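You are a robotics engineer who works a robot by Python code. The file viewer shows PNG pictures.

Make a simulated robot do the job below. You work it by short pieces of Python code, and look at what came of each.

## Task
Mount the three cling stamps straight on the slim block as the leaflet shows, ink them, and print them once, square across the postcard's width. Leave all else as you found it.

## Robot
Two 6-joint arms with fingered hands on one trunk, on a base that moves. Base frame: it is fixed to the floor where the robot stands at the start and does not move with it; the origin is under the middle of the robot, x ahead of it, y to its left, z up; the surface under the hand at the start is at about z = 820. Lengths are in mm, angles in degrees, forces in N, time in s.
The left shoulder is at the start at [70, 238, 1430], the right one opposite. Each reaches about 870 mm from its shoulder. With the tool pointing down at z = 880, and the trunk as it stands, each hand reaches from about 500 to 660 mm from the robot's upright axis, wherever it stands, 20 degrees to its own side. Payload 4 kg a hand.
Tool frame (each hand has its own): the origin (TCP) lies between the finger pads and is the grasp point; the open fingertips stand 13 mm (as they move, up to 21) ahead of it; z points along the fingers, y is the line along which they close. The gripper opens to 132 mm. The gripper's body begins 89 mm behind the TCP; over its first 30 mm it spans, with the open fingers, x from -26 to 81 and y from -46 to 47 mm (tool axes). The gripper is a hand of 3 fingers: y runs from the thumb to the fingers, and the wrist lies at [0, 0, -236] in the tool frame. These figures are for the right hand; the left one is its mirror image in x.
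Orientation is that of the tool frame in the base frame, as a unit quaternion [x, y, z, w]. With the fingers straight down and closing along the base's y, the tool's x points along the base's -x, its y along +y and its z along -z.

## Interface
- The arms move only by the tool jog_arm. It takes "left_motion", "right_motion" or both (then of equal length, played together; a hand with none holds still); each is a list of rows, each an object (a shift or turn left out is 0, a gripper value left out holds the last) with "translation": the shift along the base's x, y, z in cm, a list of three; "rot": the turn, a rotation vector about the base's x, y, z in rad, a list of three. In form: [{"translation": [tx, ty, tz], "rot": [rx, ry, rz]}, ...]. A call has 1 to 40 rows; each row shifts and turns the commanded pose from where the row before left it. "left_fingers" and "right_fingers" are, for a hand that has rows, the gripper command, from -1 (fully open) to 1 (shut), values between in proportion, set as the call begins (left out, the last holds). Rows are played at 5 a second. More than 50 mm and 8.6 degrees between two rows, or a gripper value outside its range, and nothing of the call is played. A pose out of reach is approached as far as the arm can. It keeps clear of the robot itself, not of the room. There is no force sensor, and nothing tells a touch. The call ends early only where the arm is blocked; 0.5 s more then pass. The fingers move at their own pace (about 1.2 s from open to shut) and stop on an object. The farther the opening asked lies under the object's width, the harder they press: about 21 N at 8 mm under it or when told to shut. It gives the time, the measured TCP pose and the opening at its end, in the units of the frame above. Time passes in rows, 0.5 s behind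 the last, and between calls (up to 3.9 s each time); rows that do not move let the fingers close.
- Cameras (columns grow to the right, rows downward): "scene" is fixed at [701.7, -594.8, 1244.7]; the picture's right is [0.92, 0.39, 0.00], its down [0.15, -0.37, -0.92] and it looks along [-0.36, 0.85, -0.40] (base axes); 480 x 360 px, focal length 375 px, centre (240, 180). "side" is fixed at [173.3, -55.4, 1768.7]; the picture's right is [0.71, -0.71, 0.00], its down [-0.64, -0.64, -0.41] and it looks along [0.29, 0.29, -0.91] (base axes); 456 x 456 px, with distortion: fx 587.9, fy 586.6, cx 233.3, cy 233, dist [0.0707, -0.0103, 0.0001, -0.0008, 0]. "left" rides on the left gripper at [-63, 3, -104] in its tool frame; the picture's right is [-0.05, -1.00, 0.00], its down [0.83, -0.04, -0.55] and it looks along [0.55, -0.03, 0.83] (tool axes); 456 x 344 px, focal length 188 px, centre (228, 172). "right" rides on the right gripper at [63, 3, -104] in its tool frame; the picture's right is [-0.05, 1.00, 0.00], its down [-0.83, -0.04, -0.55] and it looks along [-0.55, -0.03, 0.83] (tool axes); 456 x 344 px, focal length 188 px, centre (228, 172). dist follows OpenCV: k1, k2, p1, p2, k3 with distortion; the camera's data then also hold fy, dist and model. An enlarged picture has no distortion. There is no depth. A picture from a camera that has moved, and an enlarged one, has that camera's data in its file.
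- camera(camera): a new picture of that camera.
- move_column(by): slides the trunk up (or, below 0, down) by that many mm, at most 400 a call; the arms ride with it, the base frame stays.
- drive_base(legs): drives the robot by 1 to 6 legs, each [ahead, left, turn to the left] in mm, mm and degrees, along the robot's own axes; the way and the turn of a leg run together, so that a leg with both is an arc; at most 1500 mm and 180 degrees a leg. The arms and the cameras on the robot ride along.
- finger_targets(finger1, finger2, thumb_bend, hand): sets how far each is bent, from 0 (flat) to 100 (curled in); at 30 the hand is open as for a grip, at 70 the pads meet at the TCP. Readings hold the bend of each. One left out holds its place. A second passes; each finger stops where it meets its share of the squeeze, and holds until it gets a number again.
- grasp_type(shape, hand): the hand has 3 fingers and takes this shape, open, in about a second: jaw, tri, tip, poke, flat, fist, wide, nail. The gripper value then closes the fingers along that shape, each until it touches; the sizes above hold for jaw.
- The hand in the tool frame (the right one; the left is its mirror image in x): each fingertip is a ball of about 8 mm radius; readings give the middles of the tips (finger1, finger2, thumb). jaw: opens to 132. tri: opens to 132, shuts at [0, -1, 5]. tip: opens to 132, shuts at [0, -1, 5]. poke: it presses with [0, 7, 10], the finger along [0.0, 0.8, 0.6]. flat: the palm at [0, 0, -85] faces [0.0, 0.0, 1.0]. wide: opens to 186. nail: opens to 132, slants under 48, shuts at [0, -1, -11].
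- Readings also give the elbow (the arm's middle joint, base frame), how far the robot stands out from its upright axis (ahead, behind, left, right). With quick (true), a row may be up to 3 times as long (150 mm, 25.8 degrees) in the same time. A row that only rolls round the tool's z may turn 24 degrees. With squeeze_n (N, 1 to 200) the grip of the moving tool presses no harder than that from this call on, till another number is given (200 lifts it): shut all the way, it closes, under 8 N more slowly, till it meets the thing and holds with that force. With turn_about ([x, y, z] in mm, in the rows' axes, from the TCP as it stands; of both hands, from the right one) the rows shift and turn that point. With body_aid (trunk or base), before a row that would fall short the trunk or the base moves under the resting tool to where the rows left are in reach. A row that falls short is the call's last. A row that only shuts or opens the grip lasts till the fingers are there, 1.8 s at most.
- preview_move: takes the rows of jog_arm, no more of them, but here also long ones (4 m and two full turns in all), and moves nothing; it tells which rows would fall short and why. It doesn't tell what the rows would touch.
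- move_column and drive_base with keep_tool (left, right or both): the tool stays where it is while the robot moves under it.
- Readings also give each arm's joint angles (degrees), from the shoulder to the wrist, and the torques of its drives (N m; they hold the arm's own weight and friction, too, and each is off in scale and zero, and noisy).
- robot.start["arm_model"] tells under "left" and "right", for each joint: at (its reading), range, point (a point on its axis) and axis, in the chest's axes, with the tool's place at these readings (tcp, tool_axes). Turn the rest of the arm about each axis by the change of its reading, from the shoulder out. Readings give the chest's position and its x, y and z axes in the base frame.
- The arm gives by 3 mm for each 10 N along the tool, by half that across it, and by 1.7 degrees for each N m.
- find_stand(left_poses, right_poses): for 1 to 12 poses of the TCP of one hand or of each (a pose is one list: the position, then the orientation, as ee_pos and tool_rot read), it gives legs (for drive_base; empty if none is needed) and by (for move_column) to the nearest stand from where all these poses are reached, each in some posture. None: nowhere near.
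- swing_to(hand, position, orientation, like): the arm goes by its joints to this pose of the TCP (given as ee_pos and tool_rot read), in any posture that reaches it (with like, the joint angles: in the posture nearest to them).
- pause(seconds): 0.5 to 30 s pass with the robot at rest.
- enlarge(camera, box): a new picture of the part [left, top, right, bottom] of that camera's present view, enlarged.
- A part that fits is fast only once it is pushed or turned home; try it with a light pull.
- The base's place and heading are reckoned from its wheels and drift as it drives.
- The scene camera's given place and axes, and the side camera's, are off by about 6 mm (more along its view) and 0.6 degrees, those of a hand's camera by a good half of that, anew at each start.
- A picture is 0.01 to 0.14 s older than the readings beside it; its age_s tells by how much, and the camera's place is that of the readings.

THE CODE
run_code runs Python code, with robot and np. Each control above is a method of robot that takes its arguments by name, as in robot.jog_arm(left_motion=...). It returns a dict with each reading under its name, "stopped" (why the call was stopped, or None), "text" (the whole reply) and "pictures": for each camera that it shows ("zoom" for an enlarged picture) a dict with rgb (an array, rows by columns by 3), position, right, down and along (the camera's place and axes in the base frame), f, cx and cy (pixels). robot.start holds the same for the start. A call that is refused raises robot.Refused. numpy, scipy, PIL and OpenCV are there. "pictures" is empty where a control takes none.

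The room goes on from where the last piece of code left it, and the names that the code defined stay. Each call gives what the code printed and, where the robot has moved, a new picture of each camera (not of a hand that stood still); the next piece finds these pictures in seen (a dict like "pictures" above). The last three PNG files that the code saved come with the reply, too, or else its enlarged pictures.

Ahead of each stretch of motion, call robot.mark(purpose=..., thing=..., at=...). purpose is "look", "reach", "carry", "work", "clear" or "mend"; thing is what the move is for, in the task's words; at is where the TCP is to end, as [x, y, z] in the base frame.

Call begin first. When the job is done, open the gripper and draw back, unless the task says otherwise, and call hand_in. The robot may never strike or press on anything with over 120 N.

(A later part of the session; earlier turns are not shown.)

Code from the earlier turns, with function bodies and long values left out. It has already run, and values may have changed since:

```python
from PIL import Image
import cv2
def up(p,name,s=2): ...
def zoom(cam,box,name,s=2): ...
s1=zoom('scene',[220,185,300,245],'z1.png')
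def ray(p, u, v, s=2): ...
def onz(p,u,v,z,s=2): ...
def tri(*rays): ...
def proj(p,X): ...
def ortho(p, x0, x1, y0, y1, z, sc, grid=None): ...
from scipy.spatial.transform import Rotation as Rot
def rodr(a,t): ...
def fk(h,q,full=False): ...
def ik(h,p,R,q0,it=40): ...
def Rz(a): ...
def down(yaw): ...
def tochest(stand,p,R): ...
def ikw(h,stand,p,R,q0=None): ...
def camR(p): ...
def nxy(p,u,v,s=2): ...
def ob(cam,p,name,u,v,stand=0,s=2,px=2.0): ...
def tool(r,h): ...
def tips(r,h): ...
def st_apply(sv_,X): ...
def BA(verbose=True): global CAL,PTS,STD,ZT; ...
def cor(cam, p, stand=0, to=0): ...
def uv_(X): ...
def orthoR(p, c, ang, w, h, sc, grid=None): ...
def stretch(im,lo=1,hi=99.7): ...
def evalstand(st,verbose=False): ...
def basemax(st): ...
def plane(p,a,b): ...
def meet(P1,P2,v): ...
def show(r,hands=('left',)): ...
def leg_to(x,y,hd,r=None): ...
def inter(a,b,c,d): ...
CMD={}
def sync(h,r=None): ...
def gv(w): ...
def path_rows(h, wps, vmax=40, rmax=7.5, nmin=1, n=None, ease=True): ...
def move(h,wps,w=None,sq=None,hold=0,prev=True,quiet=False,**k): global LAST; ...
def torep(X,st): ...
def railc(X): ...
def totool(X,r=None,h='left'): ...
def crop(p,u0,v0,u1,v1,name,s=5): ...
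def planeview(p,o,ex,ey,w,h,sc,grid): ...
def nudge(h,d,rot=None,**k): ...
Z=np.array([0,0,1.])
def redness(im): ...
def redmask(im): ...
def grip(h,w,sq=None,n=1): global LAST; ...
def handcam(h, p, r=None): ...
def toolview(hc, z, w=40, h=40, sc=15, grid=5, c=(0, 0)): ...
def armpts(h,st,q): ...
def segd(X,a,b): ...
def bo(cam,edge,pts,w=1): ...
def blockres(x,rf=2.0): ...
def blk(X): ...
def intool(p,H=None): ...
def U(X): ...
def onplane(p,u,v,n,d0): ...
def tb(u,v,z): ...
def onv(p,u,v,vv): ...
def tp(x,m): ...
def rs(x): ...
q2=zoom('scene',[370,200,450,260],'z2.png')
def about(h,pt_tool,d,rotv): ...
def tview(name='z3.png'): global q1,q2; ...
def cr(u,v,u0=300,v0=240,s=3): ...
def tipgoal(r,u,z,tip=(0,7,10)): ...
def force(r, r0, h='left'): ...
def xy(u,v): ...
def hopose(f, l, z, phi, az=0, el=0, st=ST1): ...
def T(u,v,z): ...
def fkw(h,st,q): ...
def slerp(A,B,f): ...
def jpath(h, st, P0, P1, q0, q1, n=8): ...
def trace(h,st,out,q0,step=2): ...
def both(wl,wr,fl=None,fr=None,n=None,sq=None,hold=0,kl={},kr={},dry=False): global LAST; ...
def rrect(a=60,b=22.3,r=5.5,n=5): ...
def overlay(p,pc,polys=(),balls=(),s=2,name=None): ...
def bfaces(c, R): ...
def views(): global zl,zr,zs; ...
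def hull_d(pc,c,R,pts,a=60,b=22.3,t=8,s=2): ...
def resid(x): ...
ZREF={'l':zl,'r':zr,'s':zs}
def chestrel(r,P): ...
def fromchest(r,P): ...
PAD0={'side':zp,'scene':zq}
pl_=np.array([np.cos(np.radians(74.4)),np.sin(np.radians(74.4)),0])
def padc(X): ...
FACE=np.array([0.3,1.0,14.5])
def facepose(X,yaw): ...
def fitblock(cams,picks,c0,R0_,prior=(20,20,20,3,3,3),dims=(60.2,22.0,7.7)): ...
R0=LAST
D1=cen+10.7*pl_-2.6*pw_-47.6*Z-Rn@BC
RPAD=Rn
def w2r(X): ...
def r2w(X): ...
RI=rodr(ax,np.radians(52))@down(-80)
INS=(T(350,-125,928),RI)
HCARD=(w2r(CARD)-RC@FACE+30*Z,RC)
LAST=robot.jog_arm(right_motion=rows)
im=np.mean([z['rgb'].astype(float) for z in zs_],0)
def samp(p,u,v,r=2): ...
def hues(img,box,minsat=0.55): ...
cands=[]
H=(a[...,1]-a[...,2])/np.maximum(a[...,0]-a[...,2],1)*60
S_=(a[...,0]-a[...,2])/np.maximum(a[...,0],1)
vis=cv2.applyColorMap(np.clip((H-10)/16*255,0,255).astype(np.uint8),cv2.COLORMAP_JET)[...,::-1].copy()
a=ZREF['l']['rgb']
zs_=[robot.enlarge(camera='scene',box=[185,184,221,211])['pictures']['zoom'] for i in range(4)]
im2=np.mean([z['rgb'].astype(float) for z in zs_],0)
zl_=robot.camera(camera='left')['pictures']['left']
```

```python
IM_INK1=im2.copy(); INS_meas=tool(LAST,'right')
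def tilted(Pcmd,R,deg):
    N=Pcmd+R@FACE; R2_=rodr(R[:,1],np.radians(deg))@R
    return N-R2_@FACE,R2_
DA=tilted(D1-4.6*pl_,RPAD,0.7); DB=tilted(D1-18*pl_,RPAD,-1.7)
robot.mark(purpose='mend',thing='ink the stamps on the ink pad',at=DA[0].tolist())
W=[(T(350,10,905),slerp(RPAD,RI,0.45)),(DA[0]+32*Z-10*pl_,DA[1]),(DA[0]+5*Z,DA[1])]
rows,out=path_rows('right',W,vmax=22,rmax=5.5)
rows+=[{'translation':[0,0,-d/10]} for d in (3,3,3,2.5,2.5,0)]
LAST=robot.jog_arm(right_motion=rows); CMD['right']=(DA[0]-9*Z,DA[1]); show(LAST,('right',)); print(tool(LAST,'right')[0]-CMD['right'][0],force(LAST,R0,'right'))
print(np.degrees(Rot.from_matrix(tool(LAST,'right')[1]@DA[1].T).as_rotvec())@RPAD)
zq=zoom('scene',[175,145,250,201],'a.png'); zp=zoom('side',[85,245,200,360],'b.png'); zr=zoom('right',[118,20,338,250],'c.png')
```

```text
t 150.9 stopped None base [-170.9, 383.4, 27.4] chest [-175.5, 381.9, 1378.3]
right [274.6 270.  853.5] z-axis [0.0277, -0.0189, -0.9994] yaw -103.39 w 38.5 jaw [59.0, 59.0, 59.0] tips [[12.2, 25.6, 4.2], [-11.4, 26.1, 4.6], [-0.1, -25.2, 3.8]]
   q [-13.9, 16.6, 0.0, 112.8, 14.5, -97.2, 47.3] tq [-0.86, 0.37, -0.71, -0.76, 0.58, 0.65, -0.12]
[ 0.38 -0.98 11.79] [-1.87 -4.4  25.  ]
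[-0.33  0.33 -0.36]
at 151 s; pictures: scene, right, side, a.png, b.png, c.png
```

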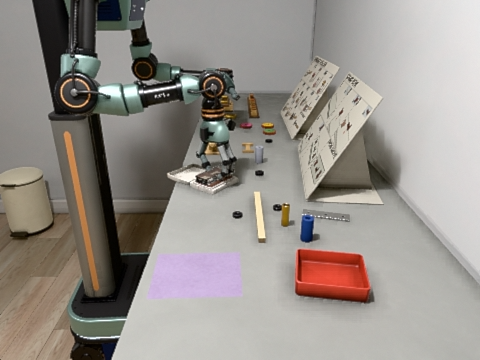

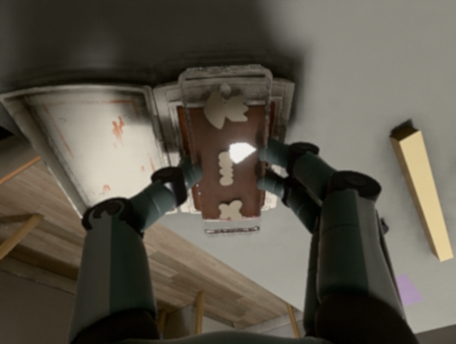

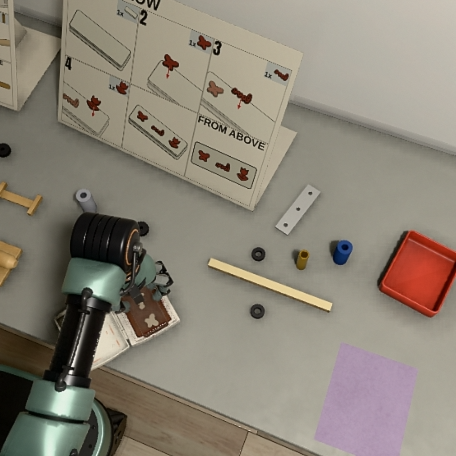

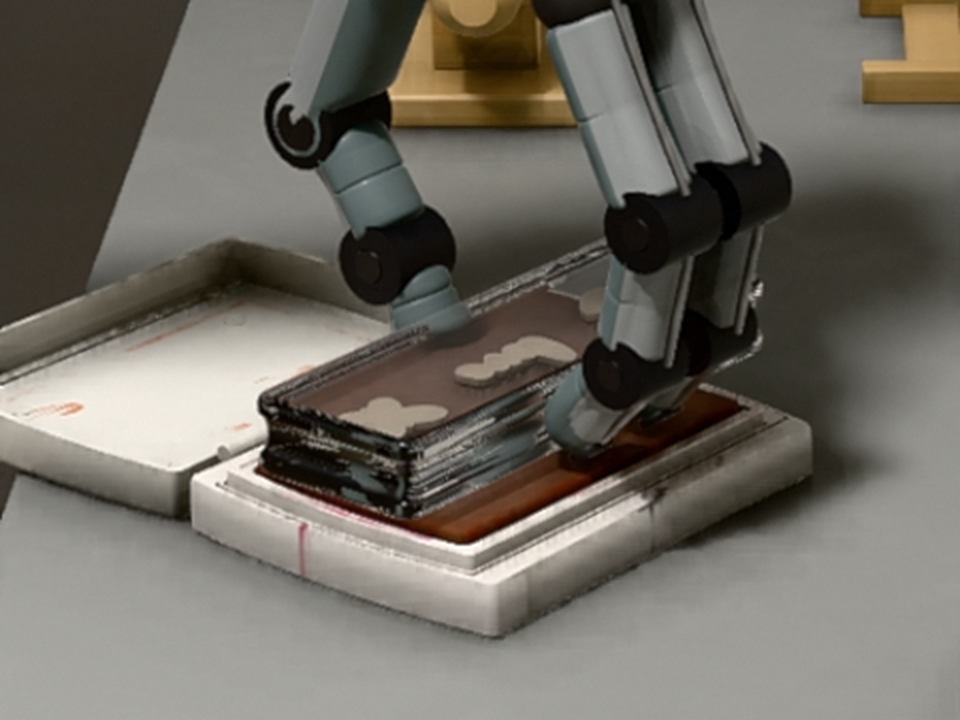

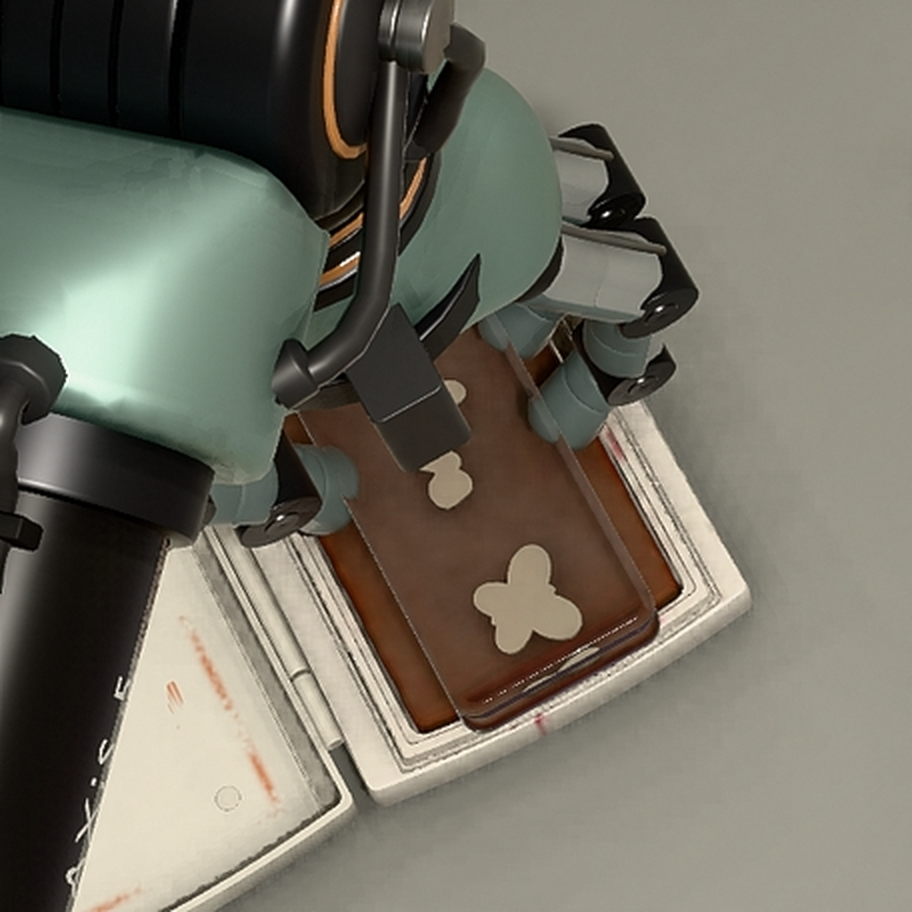

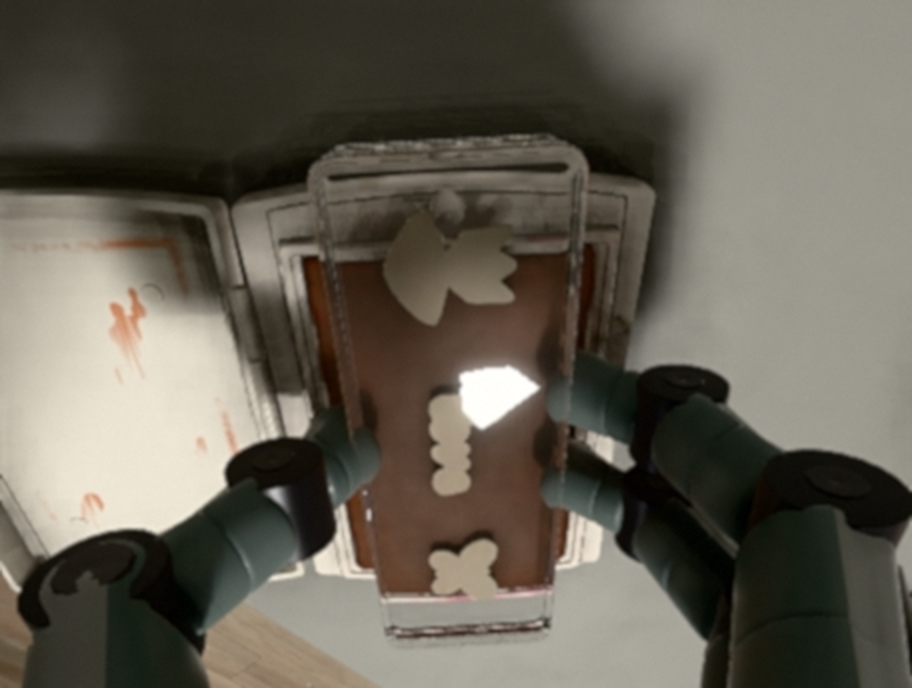

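```python
DABA=LAST
DB=tilted(D1-18.5*pl_,RPAD,-1.0)
robot.mark(purpose='mend',thing='ink the stamps on the ink pad',at=DB[0].tolist())
p0=CMD['right'][0].copy(); CMD['right']=(p0+15*Z,DA[1])
rows,out=path_rows('right',[((DA[0]+DB[0])/2+10*Z,slerp(DA[1],DB[1],0.5)),(DB[0]+6*Z,DB[1])],vmax=6,ease=False)
rows=[{'translation':[0,0,d/10]} for d in (3,4,4,4)]+rows+[{'translation':[0,0,-d/10]} for d in (3.5,3.5,3,2.5,2.5,0)]
LAST=robot.jog_arm(right_motion=rows); CMD['right']=(DB[0]-9*Z,DB[1]); show(LAST,('right',)); print(tool(LAST,'right')[0]-CMD['right'][0],force(LAST,R0,'right'))
print(np.degrees(Rot.from_matrix(tool(LAST,'right')[1]@DB[1].T).as_rotvec())@RPAD)
zq=zoom('scene',[175,145,250,201],'a.png'); zp=zoom('side',[85,245,200,360],'b.png'); zr=zoom('right',[118,20,338,250],'c.png')
```

```text
t 153.7 stopped None base [-170.9, 383.4, 27.4] chest [-175.9, 381.9, 1378.3]
right [270.1 254.4 853.4] z-axis [0.0196, -0.0507, -0.9985] yaw -103.61 w 38.8 jaw [59.0, 59.0, 58.0] tips [[12.2, 25.6, 4.2], [-11.4, 26.1, 4.6], [-0.1, -25.2, 3.8]]
   q [-14.9, 17.9, 0.0, 113.3, 14.3, -98.0, 47.9] tq [-1.2, 0.73, -0.56, -0.39, 0.5, 0.72, -0.08]
[-0.48 -3.61 11.7 ] [-1.9  -3.36 24.42]
[-0.31  0.15 -0.14]
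at 154 s; pictures: scene, right, side, a.png, b.png, c.png
```

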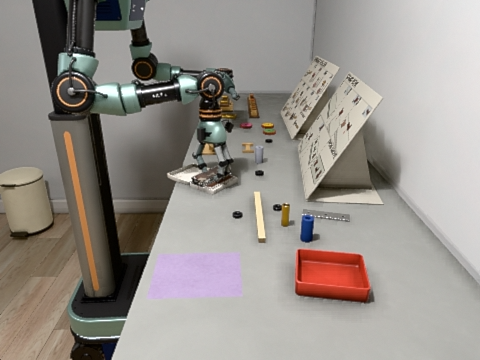

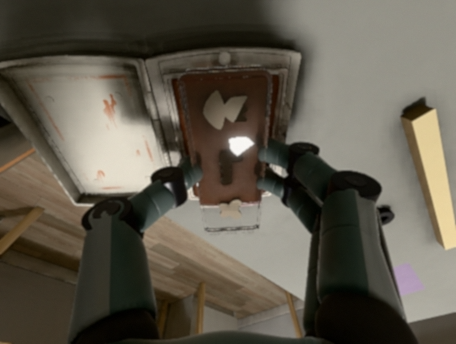

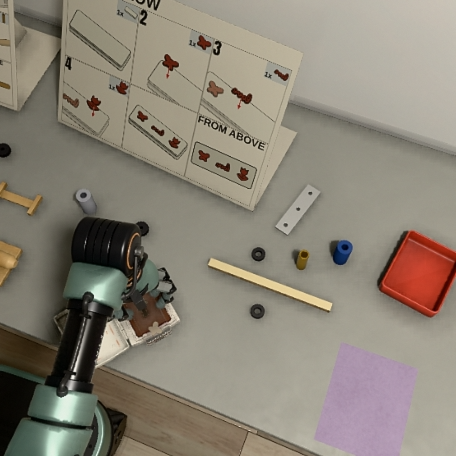

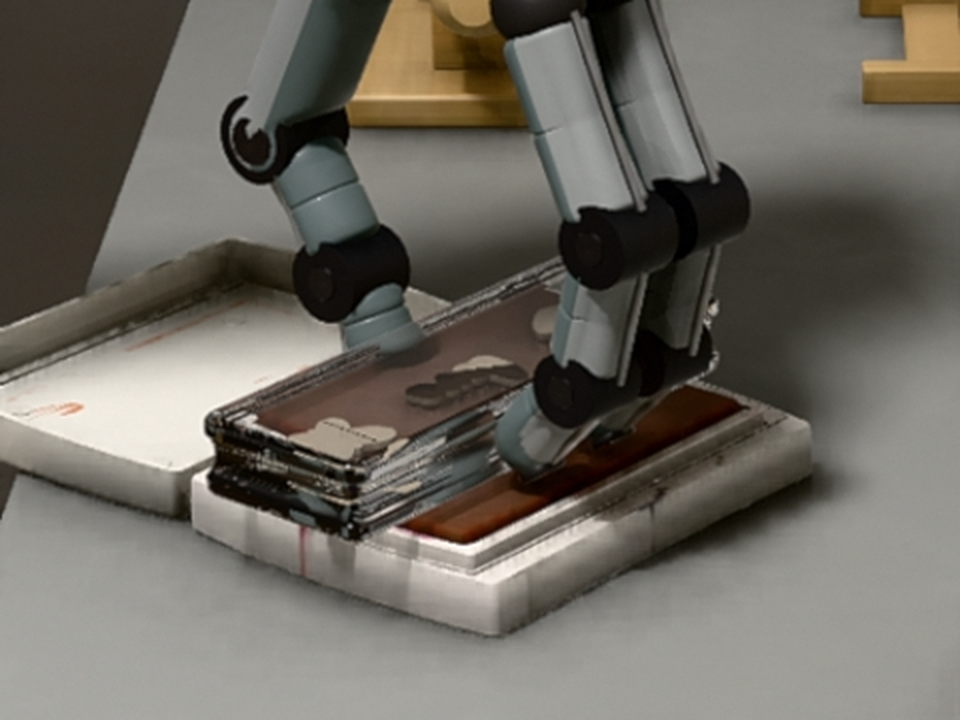

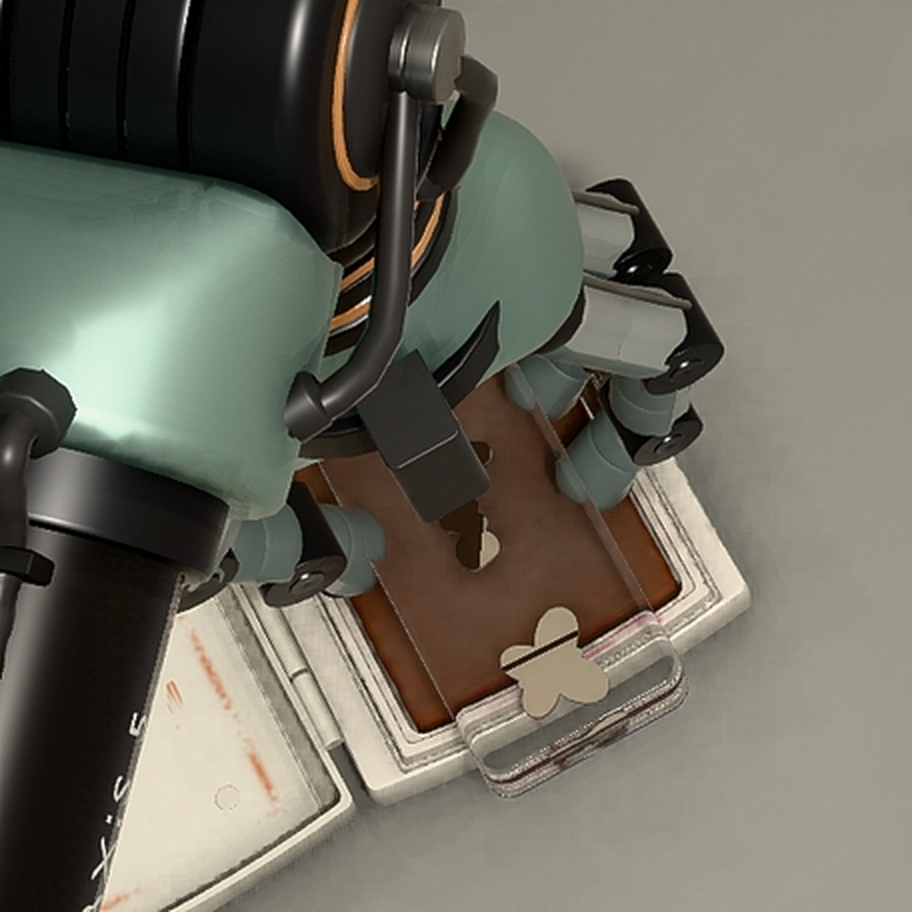

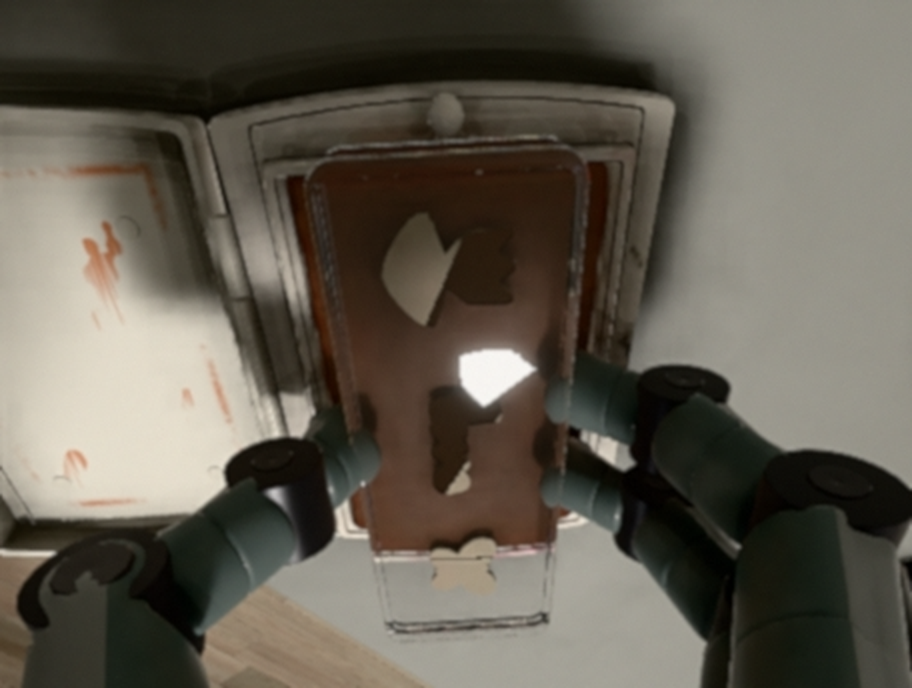

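```python
DABB=LAST
W=[(DB[0]+30*Z-6*pl_,DB[1]),(T(350,10,905),slerp(RPAD,RI,0.45)),INS]
robot.mark(purpose='carry',thing='inked block (to the postcard)',at=HCARD[0].tolist())
p0=CMD['right'][0].copy(); CMD['right']=(p0+14*Z,DB[1])
rows,out=path_rows('right',W,vmax=22,rmax=5.5)
rows=[{'translation':[0,0,d/10]} for d in (3,3.5,3.5,4)]+rows
LAST=robot.jog_arm(right_motion=rows); CMD['right']=out[-1]; show(LAST,('right',)); print(tool(LAST,'right')[0]-CMD['right'][0],tool(LAST,'right')[0]-INS_meas[0])
zs_=[robot.enlarge(camera='scene',box=[185,184,221,211])['pictures']['zoom'] for i in range(4)]
im3=np.mean([z['rgb'].astype(float) for z in zs_],0)
Image.fromarray(np.clip((np.hstack([IM_INK1,im3])-5)*2.6,0,255).astype(np.uint8)).resize((1600,600),Image.BICUBIC).save('a.png')
for a in(IM_INK1,im3): print(hues(a,(30,10,195,95)),hues(a,(135,120,300,210)),hues(a,(215,225,395,300)))
zi=zoom('scene',[155,163,245,231],'b.png'); zr=zoom('right',[118,20,338,250],'c.png')
```

```text
t 157.9 stopped None base [-170.9, 383.5, 27.4] chest [-171.4, 382.5, 1379.7]
right [372.7  18.9 929.7] z-axis [0.3763, -0.6873, -0.6213] yaw -72.99 w 38.3 jaw [59.0, 59.0, 59.0] tips [[12.2, 25.6, 4.2], [-11.4, 26.1, 4.6], [-0.1, -25.2, 3.8]]
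   q [-22.4, 39.1, 0.0, 109.9, -14.6, -94.8, 30.8] tq [2.34, 7.89, -0.66, 4.52, -0.89, -0.4, 0.01]
[ 1.64 -2.15  1.7 ] [1.4 0.5 2.6]
(6291, array([16.3, 17.6, 19.3]), array([78., 37., 20.])) (4518, array([16.3, 18.9, 21.4]), array([65., 32., 17.])) (5895, array([15.5, 17.3, 21.3]), array([74., 36., 20.]))
(6089, array([18.3, 19.6, 21.8]), array([68., 36., 22.])) (3678, array([18.8, 22. , 23.9]), array([56., 30., 14.])) (5201, array([19.2, 21.1, 23.4]), array([62., 35., 21.]))
at 158 s; pictures: scene, right, side, a.png, b.png, c.png
```

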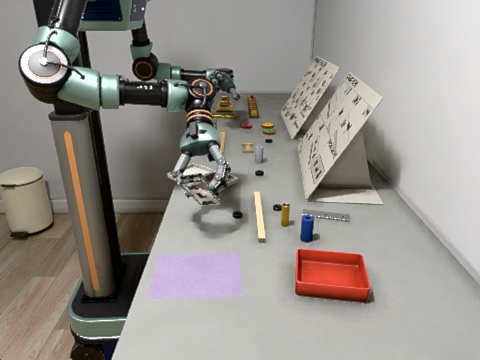

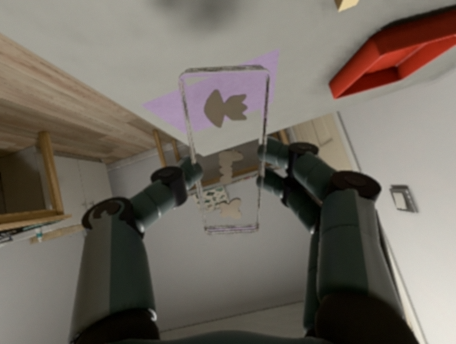

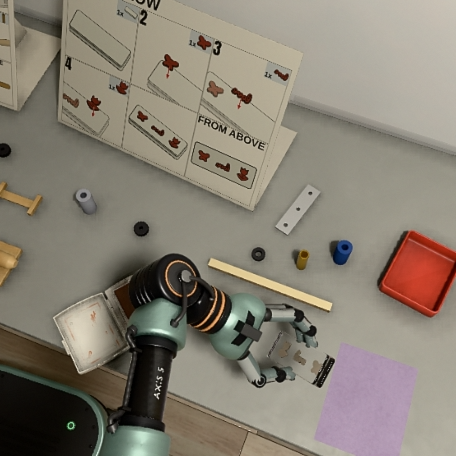

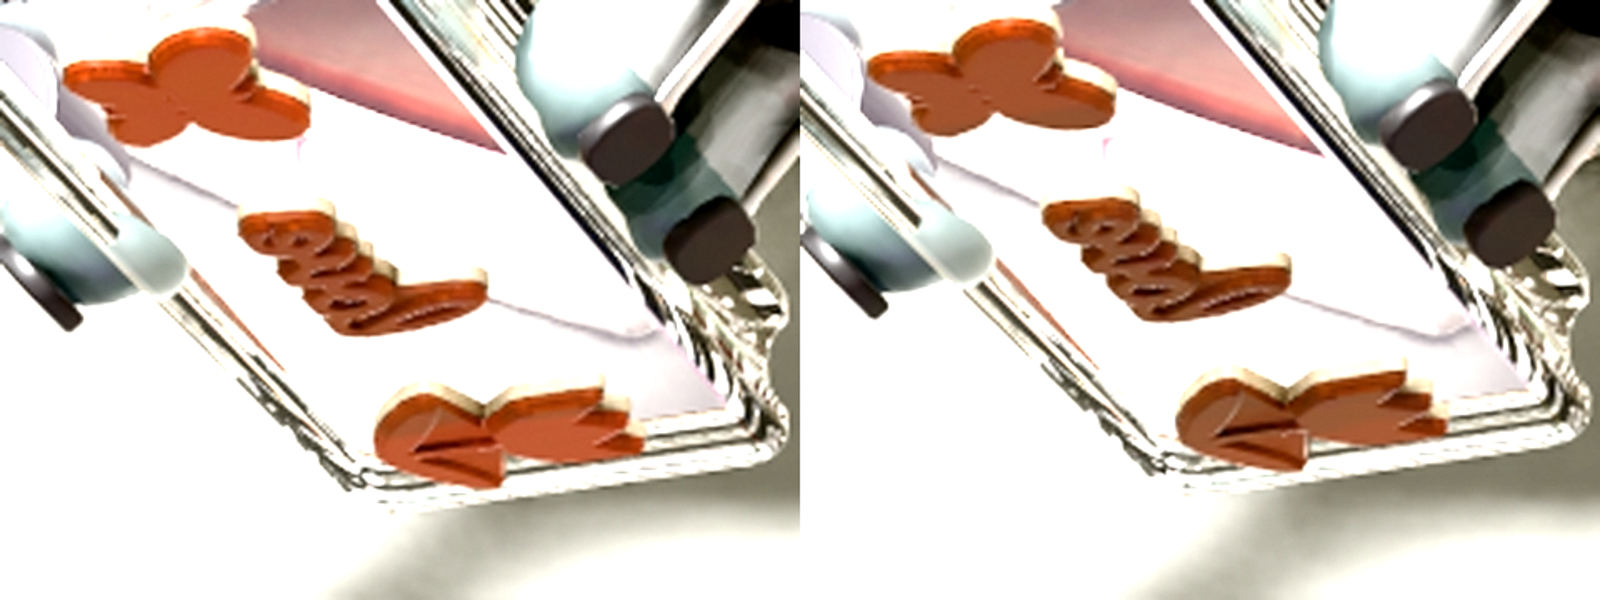

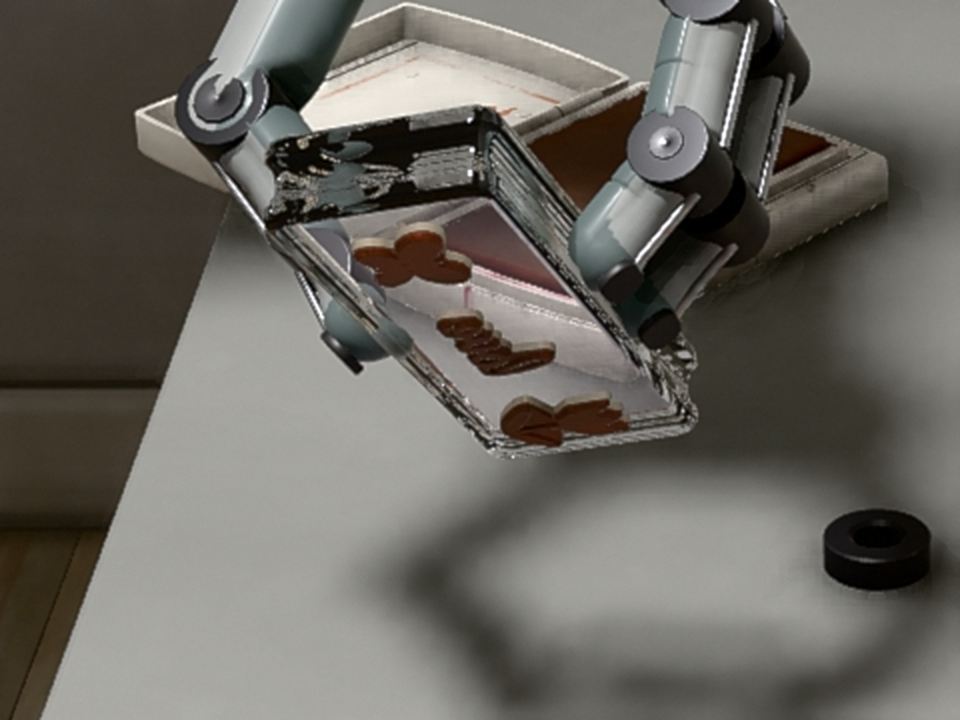

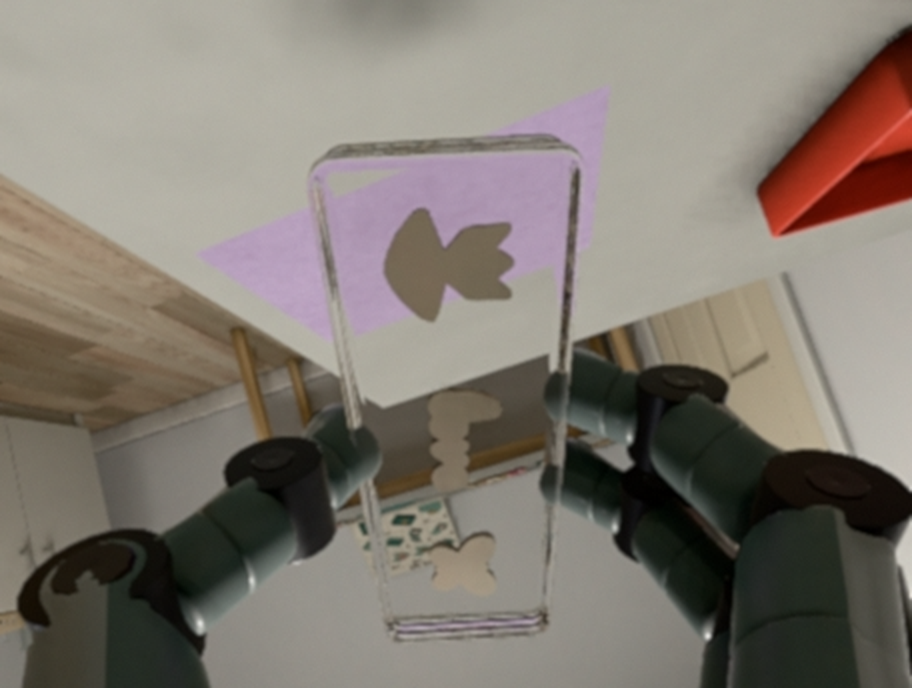

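```python
zs_=[robot.enlarge(camera='scene',box=[185,184,221,211])['pictures']['zoom'] for i in range(8)]
im3=np.mean([z['rgb'].astype(float) for z in zs_],0); IM_INK2=im3.copy(); ZI2=zs_[0]
def lin(a): a=a/255; return np.where(a<0.04045,a/12.92,((a+0.055)/1.055)**2.4)
def hmap(a):
    a=cv2.GaussianBlur(a,(0,0),1.5); H=(a[...,1]-a[...,2])/np.maximum(a[...,0]-a[...,2],1)*60; S_=(a[...,0]-a[...,2])/np.maximum(a[...,0],1)
    vis=cv2.applyColorMap(np.clip((H-14)/12*255,0,255).astype(np.uint8),cv2.COLORMAP_JET)[...,::-1].copy(); vis[S_<0.5]=128; return vis
def rmap(a):
    a=cv2.GaussianBlur(a,(0,0),1.5); D=a[...,0]-a[...,1]; S_=(a[...,0]-a[...,2])/np.maximum(a[...,0],1)
    vis=cv2.applyColorMap(np.clip((50-D)/35*255,0,255).astype(np.uint8),cv2.COLORMAP_JET)[...,::-1].copy(); vis[S_<0.5]=128; return vis
Image.fromarray(np.vstack([np.hstack([hmap(IM_INK1)[:310,:420],hmap(im3)[:310,:420]]),np.hstack([rmap(IM_INK1)[:310,:420],rmap(im3)[:310,:420]])])).resize((1680,1240),Image.NEAREST).save('a.png')
Image.fromarray(np.clip((im3-5)*3,0,255).astype(np.uint8)).resize((1440,1080),Image.BICUBIC).save('b.png')
```

```text
at 158 s; pictures: a.png, b.png
```

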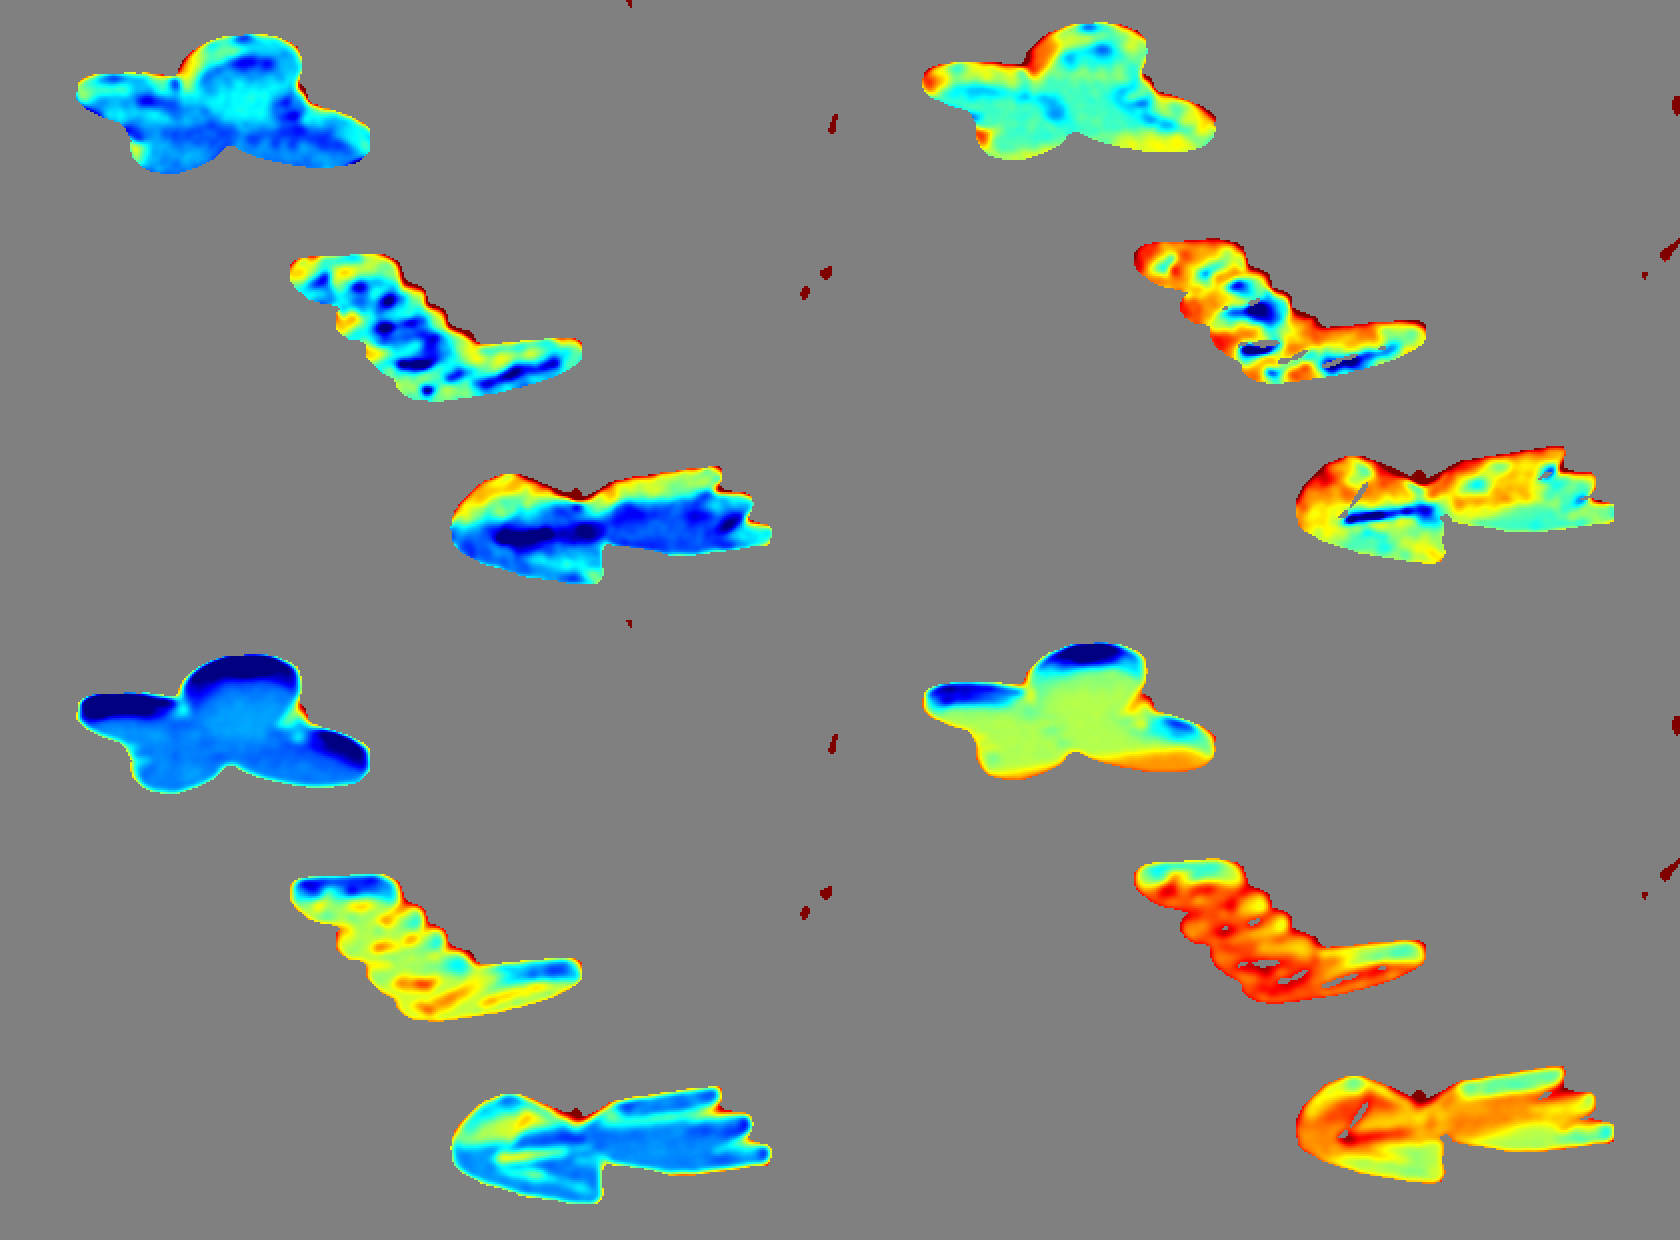

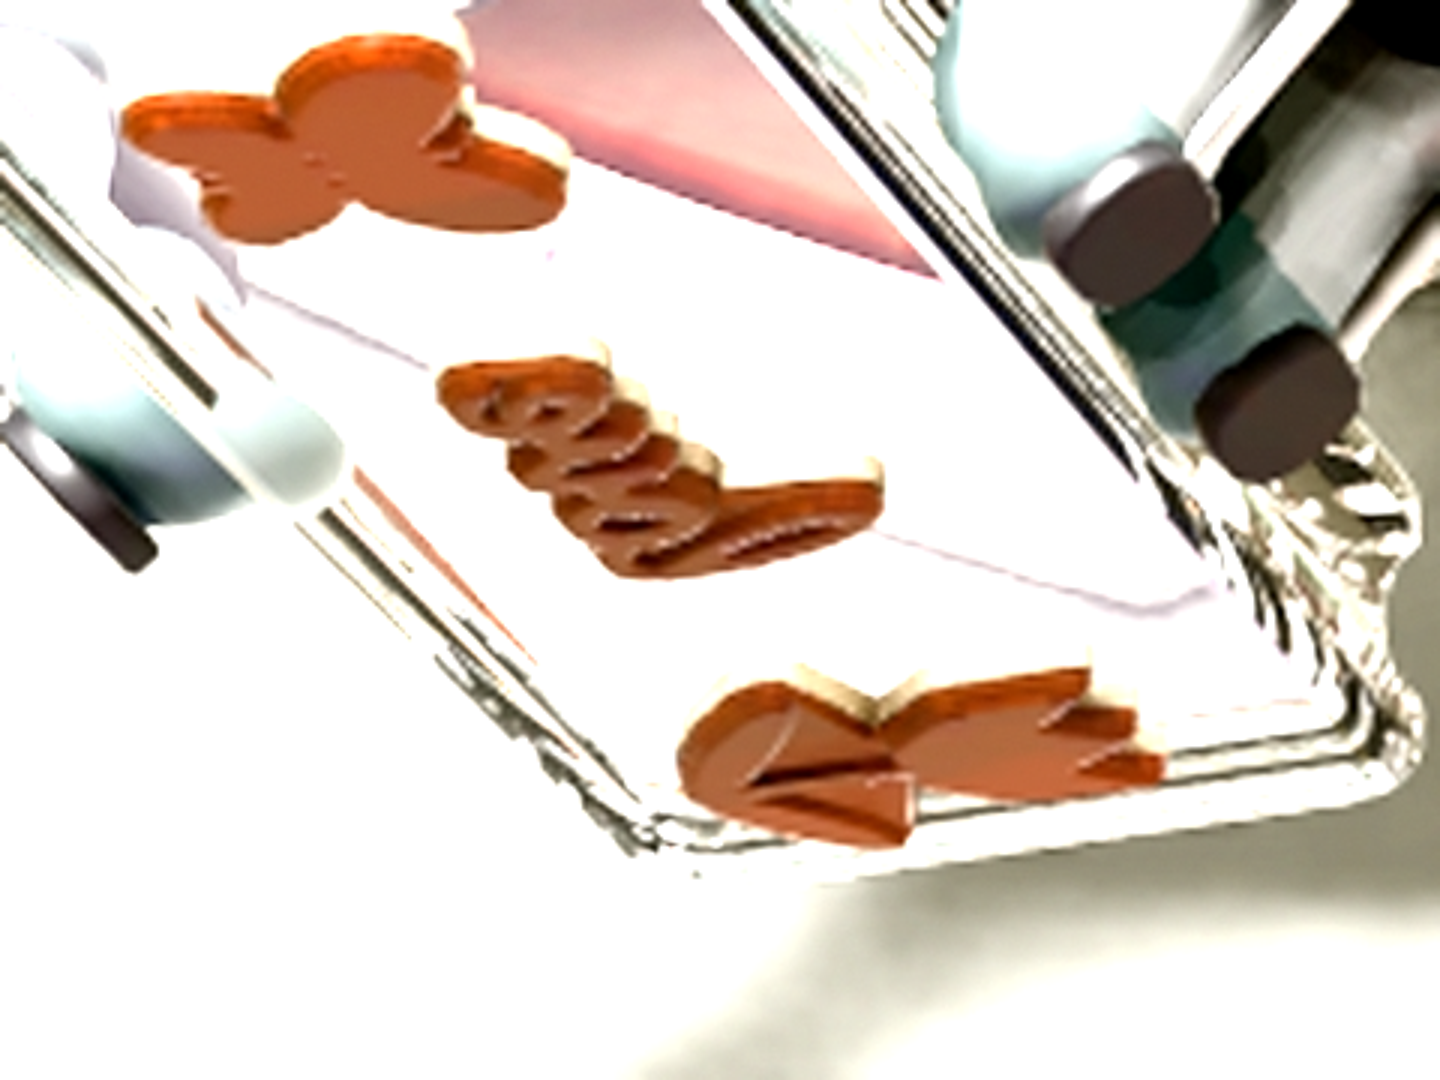

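```python
PA=D1-3.3*pl_; PB=D1-19*pl_
robot.mark(purpose='work',thing='ink the stamps on the ink pad',at=PA.tolist())
W=[(T(350,10,905),slerp(RPAD,RI,0.45)),(PA+32*Z-10*pl_,RPAD),(PA+6*Z,RPAD)]
rows,out=path_rows('right',W,vmax=24,rmax=6)
dn=[{'translation':[0,0,-d/10]} for d in (4,3.5,3,2.5,0,0,0)]
def hop(d):
    return [{'translation':((a*d+b*Z)/10).tolist()} for a,b in((0,4),(0,5),(0.15,5),(0.55,2),(0.3,-3))]
rows+=dn+hop(PB-PA)+dn
print(len(rows))
LAST=robot.jog_arm(right_motion=rows); CMD['right']=(PB-7*Z,RPAD); show(LAST,('right',)); print(tool(LAST,'right')[0]-CMD['right'][0],force(LAST,R0,'right'))
zr=zoom('right',[118,20,338,250],'c.png')
```

```text
34
t 164.8 stopped None base [-170.9, 383.4, 27.4] chest [-175.1, 382.4, 1378.2]
right [271.7 254.1 853.5] z-axis [0.0235, -0.0299, -0.9993] yaw -103.63 w 38.6 jaw [59.0, 59.0, 58.0] tips [[12.2, 25.6, 4.2], [-11.4, 26.1, 4.6], [-0.1, -25.2, 3.8]]
   q [-15.4, 19.5, 0.0, 113.5, 16.8, -96.8, 48.8] tq [-0.74, 1.77, -0.58, 0.21, 0.61, 0.66, -0.08]
[ 1.31 -3.19  9.79] [-1.62 -3.53 22.1 ]
at 165 s; pictures: scene, right, side, c.png
```

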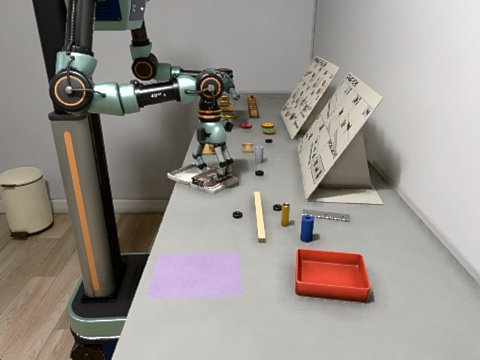

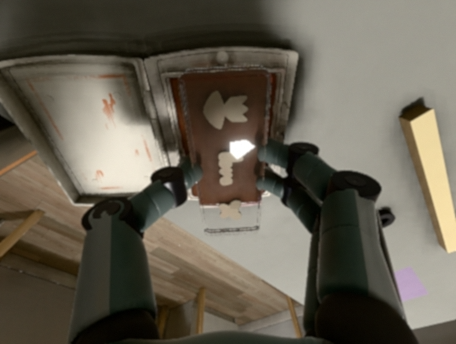

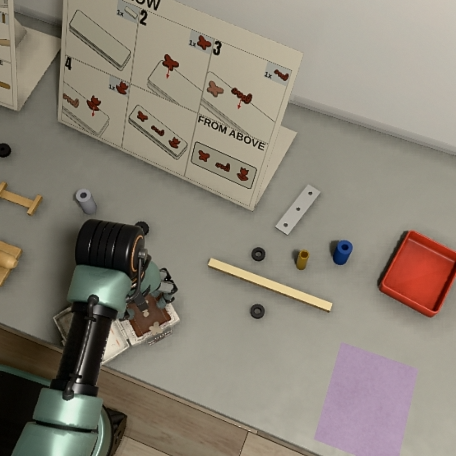

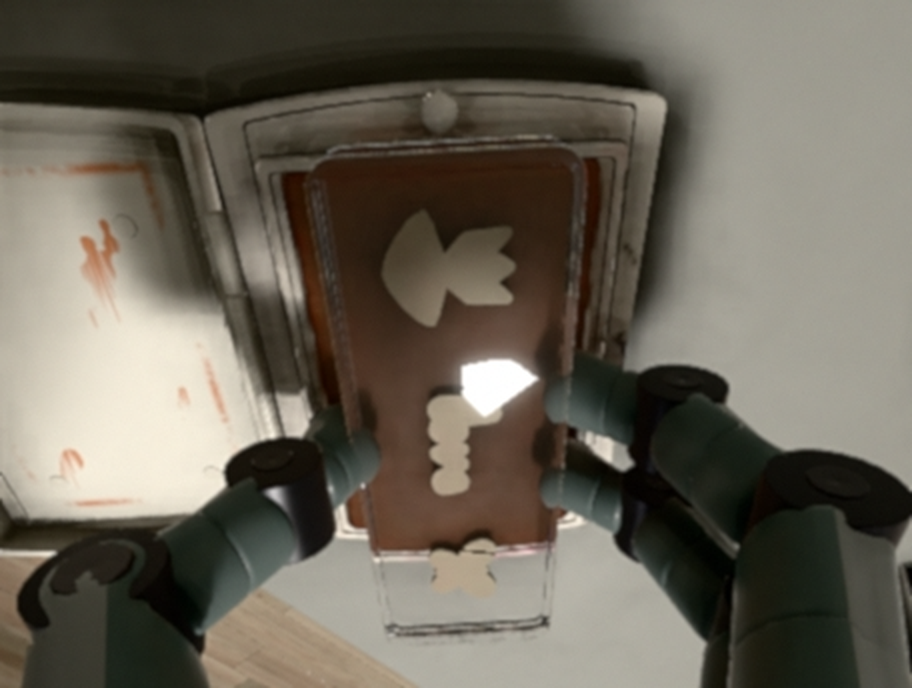

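```python
rows=hop(PA-PB)+dn+hop(PB-PA)+dn
LAST=robot.jog_arm(right_motion=rows); show(LAST,('right',)); print(tool(LAST,'right')[0]-CMD['right'][0],force(LAST,R0,'right'))
W=[(PB+30*Z-6*pl_,RPAD),(T(350,10,905),slerp(RPAD,RI,0.45)),INS]
robot.mark(purpose='carry',thing='inked block (to the postcard)',at=HCARD[0].tolist())
p0=CMD['right'][0].copy(); CMD['right']=(p0+12*Z,RPAD)
rows,out=path_rows('right',W,vmax=22,rmax=5.5)
rows=[{'translation':[0,0,d/10]} for d in (3.5,4,4.5)]+rows
LAST=robot.jog_arm(right_motion=rows); CMD['right']=out[-1]; show(LAST,('right',)); print(tool(LAST,'right')[0]-CMD['right'][0],tool(LAST,'right')[0]-INS_meas[0])
zs_=[robot.enlarge(camera='scene',box=[185,184,221,211])['pictures']['zoom'] for i in range(6)]
im4=np.mean([z['rgb'].astype(float) for z in zs_],0); IM_INK3=im4
def rmap(a):
    a=cv2.GaussianBlur(a,(0,0),1.5); D=a[...,0]-a[...,1]; S_=(a[...,0]-a[...,2])/np.maximum(a[...,0],1)
    vis=cv2.applyColorMap(np.clip((45-D)/35*255,0,255).astype(np.uint8),cv2.COLORMAP_JET)[...,::-1].copy(); vis[S_<0.45]=128; return vis
Image.fromarray(np.vstack([np.hstack([np.clip((a[:310,:420]-5)*3,0,255).astype(np.uint8) for a in(im3,im4)]),np.hstack([rmap(im3)[:310,:420],rmap(im4)[:310,:420]])])).resize((1680,1240),Image.BICUBIC).save('a.png')
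for a in(IM_INK1,im3,im4): print(hues(a,(30,10,195,95),0.45),hues(a,(135,120,300,210),0.45),hues(a,(215,225,395,300),0.45))
```

```text
t 169.7 stopped None base [-170.9, 383.4, 27.4] chest [-174.7, 382.4, 1378.2]
right [271.2 254.4 853.5] z-axis [0.0235, -0.0299, -0.9993] yaw -103.63 w 38.6 jaw [60.0, 59.0, 58.0] tips [[12.2, 25.6, 4.2], [-11.4, 26.1, 4.6], [-0.1, -25.2, 3.8]]
   q [-15.5, 19.4, 0.0, 113.7, 16.7, -96.8, 48.8] tq [-1.58, 1.98, -0.58, 0.65, 0.59, 0.3, -0.01]
[ 0.81 -2.89  9.79] [-0.2  -2.63 20.04]
t 173.8 stopped None base [-170.9, 383.5, 27.4] chest [-171.1, 382.9, 1379.4]
right [372.   17.6 927. ] z-axis [0.3733, -0.692, -0.6179] yaw -73.11 w 38.5 jaw [59.0, 59.0, 58.0] tips [[12.2, 25.6, 4.2], [-11.4, 26.1, 4.6], [-0.1, -25.2, 3.8]]
   q [-22.1, 38.7, 0.0, 109.3, -15.0, -94.7, 30.6] tq [3.34, 7.88, -0.71, 4.38, -1.04, -0.27, -0.08]
[ 0.94 -3.45 -1.  ] [ 0.7 -0.8 -0.1]
(6404, array([16.2, 17.6, 19.4]), array([78., 37., 20.])) (4824, array([16.1, 18.8, 21.3]), array([66., 33., 18.])) (6048, array([15.5, 17.3, 21.3]), array([74., 36., 21.]))
(6177, array([18.2, 19.6, 21.7]), array([68., 37., 22.])) (3962, array([18.4, 22. , 23.8]), array([56., 30., 16.])) (5367, array([19.1, 21.1, 23.3]), array([62., 36., 21.]))
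(6016, array([19.6, 21.4, 24. ]), array([58., 35., 22.])) (3478, array([20.3, 23.6, 25.8]), array([54., 30., 15.])) (4457, array([21.2, 23.2, 24.9]), array([56., 34., 20.]))
at 174 s; pictures: scene, right, side, a.png
```

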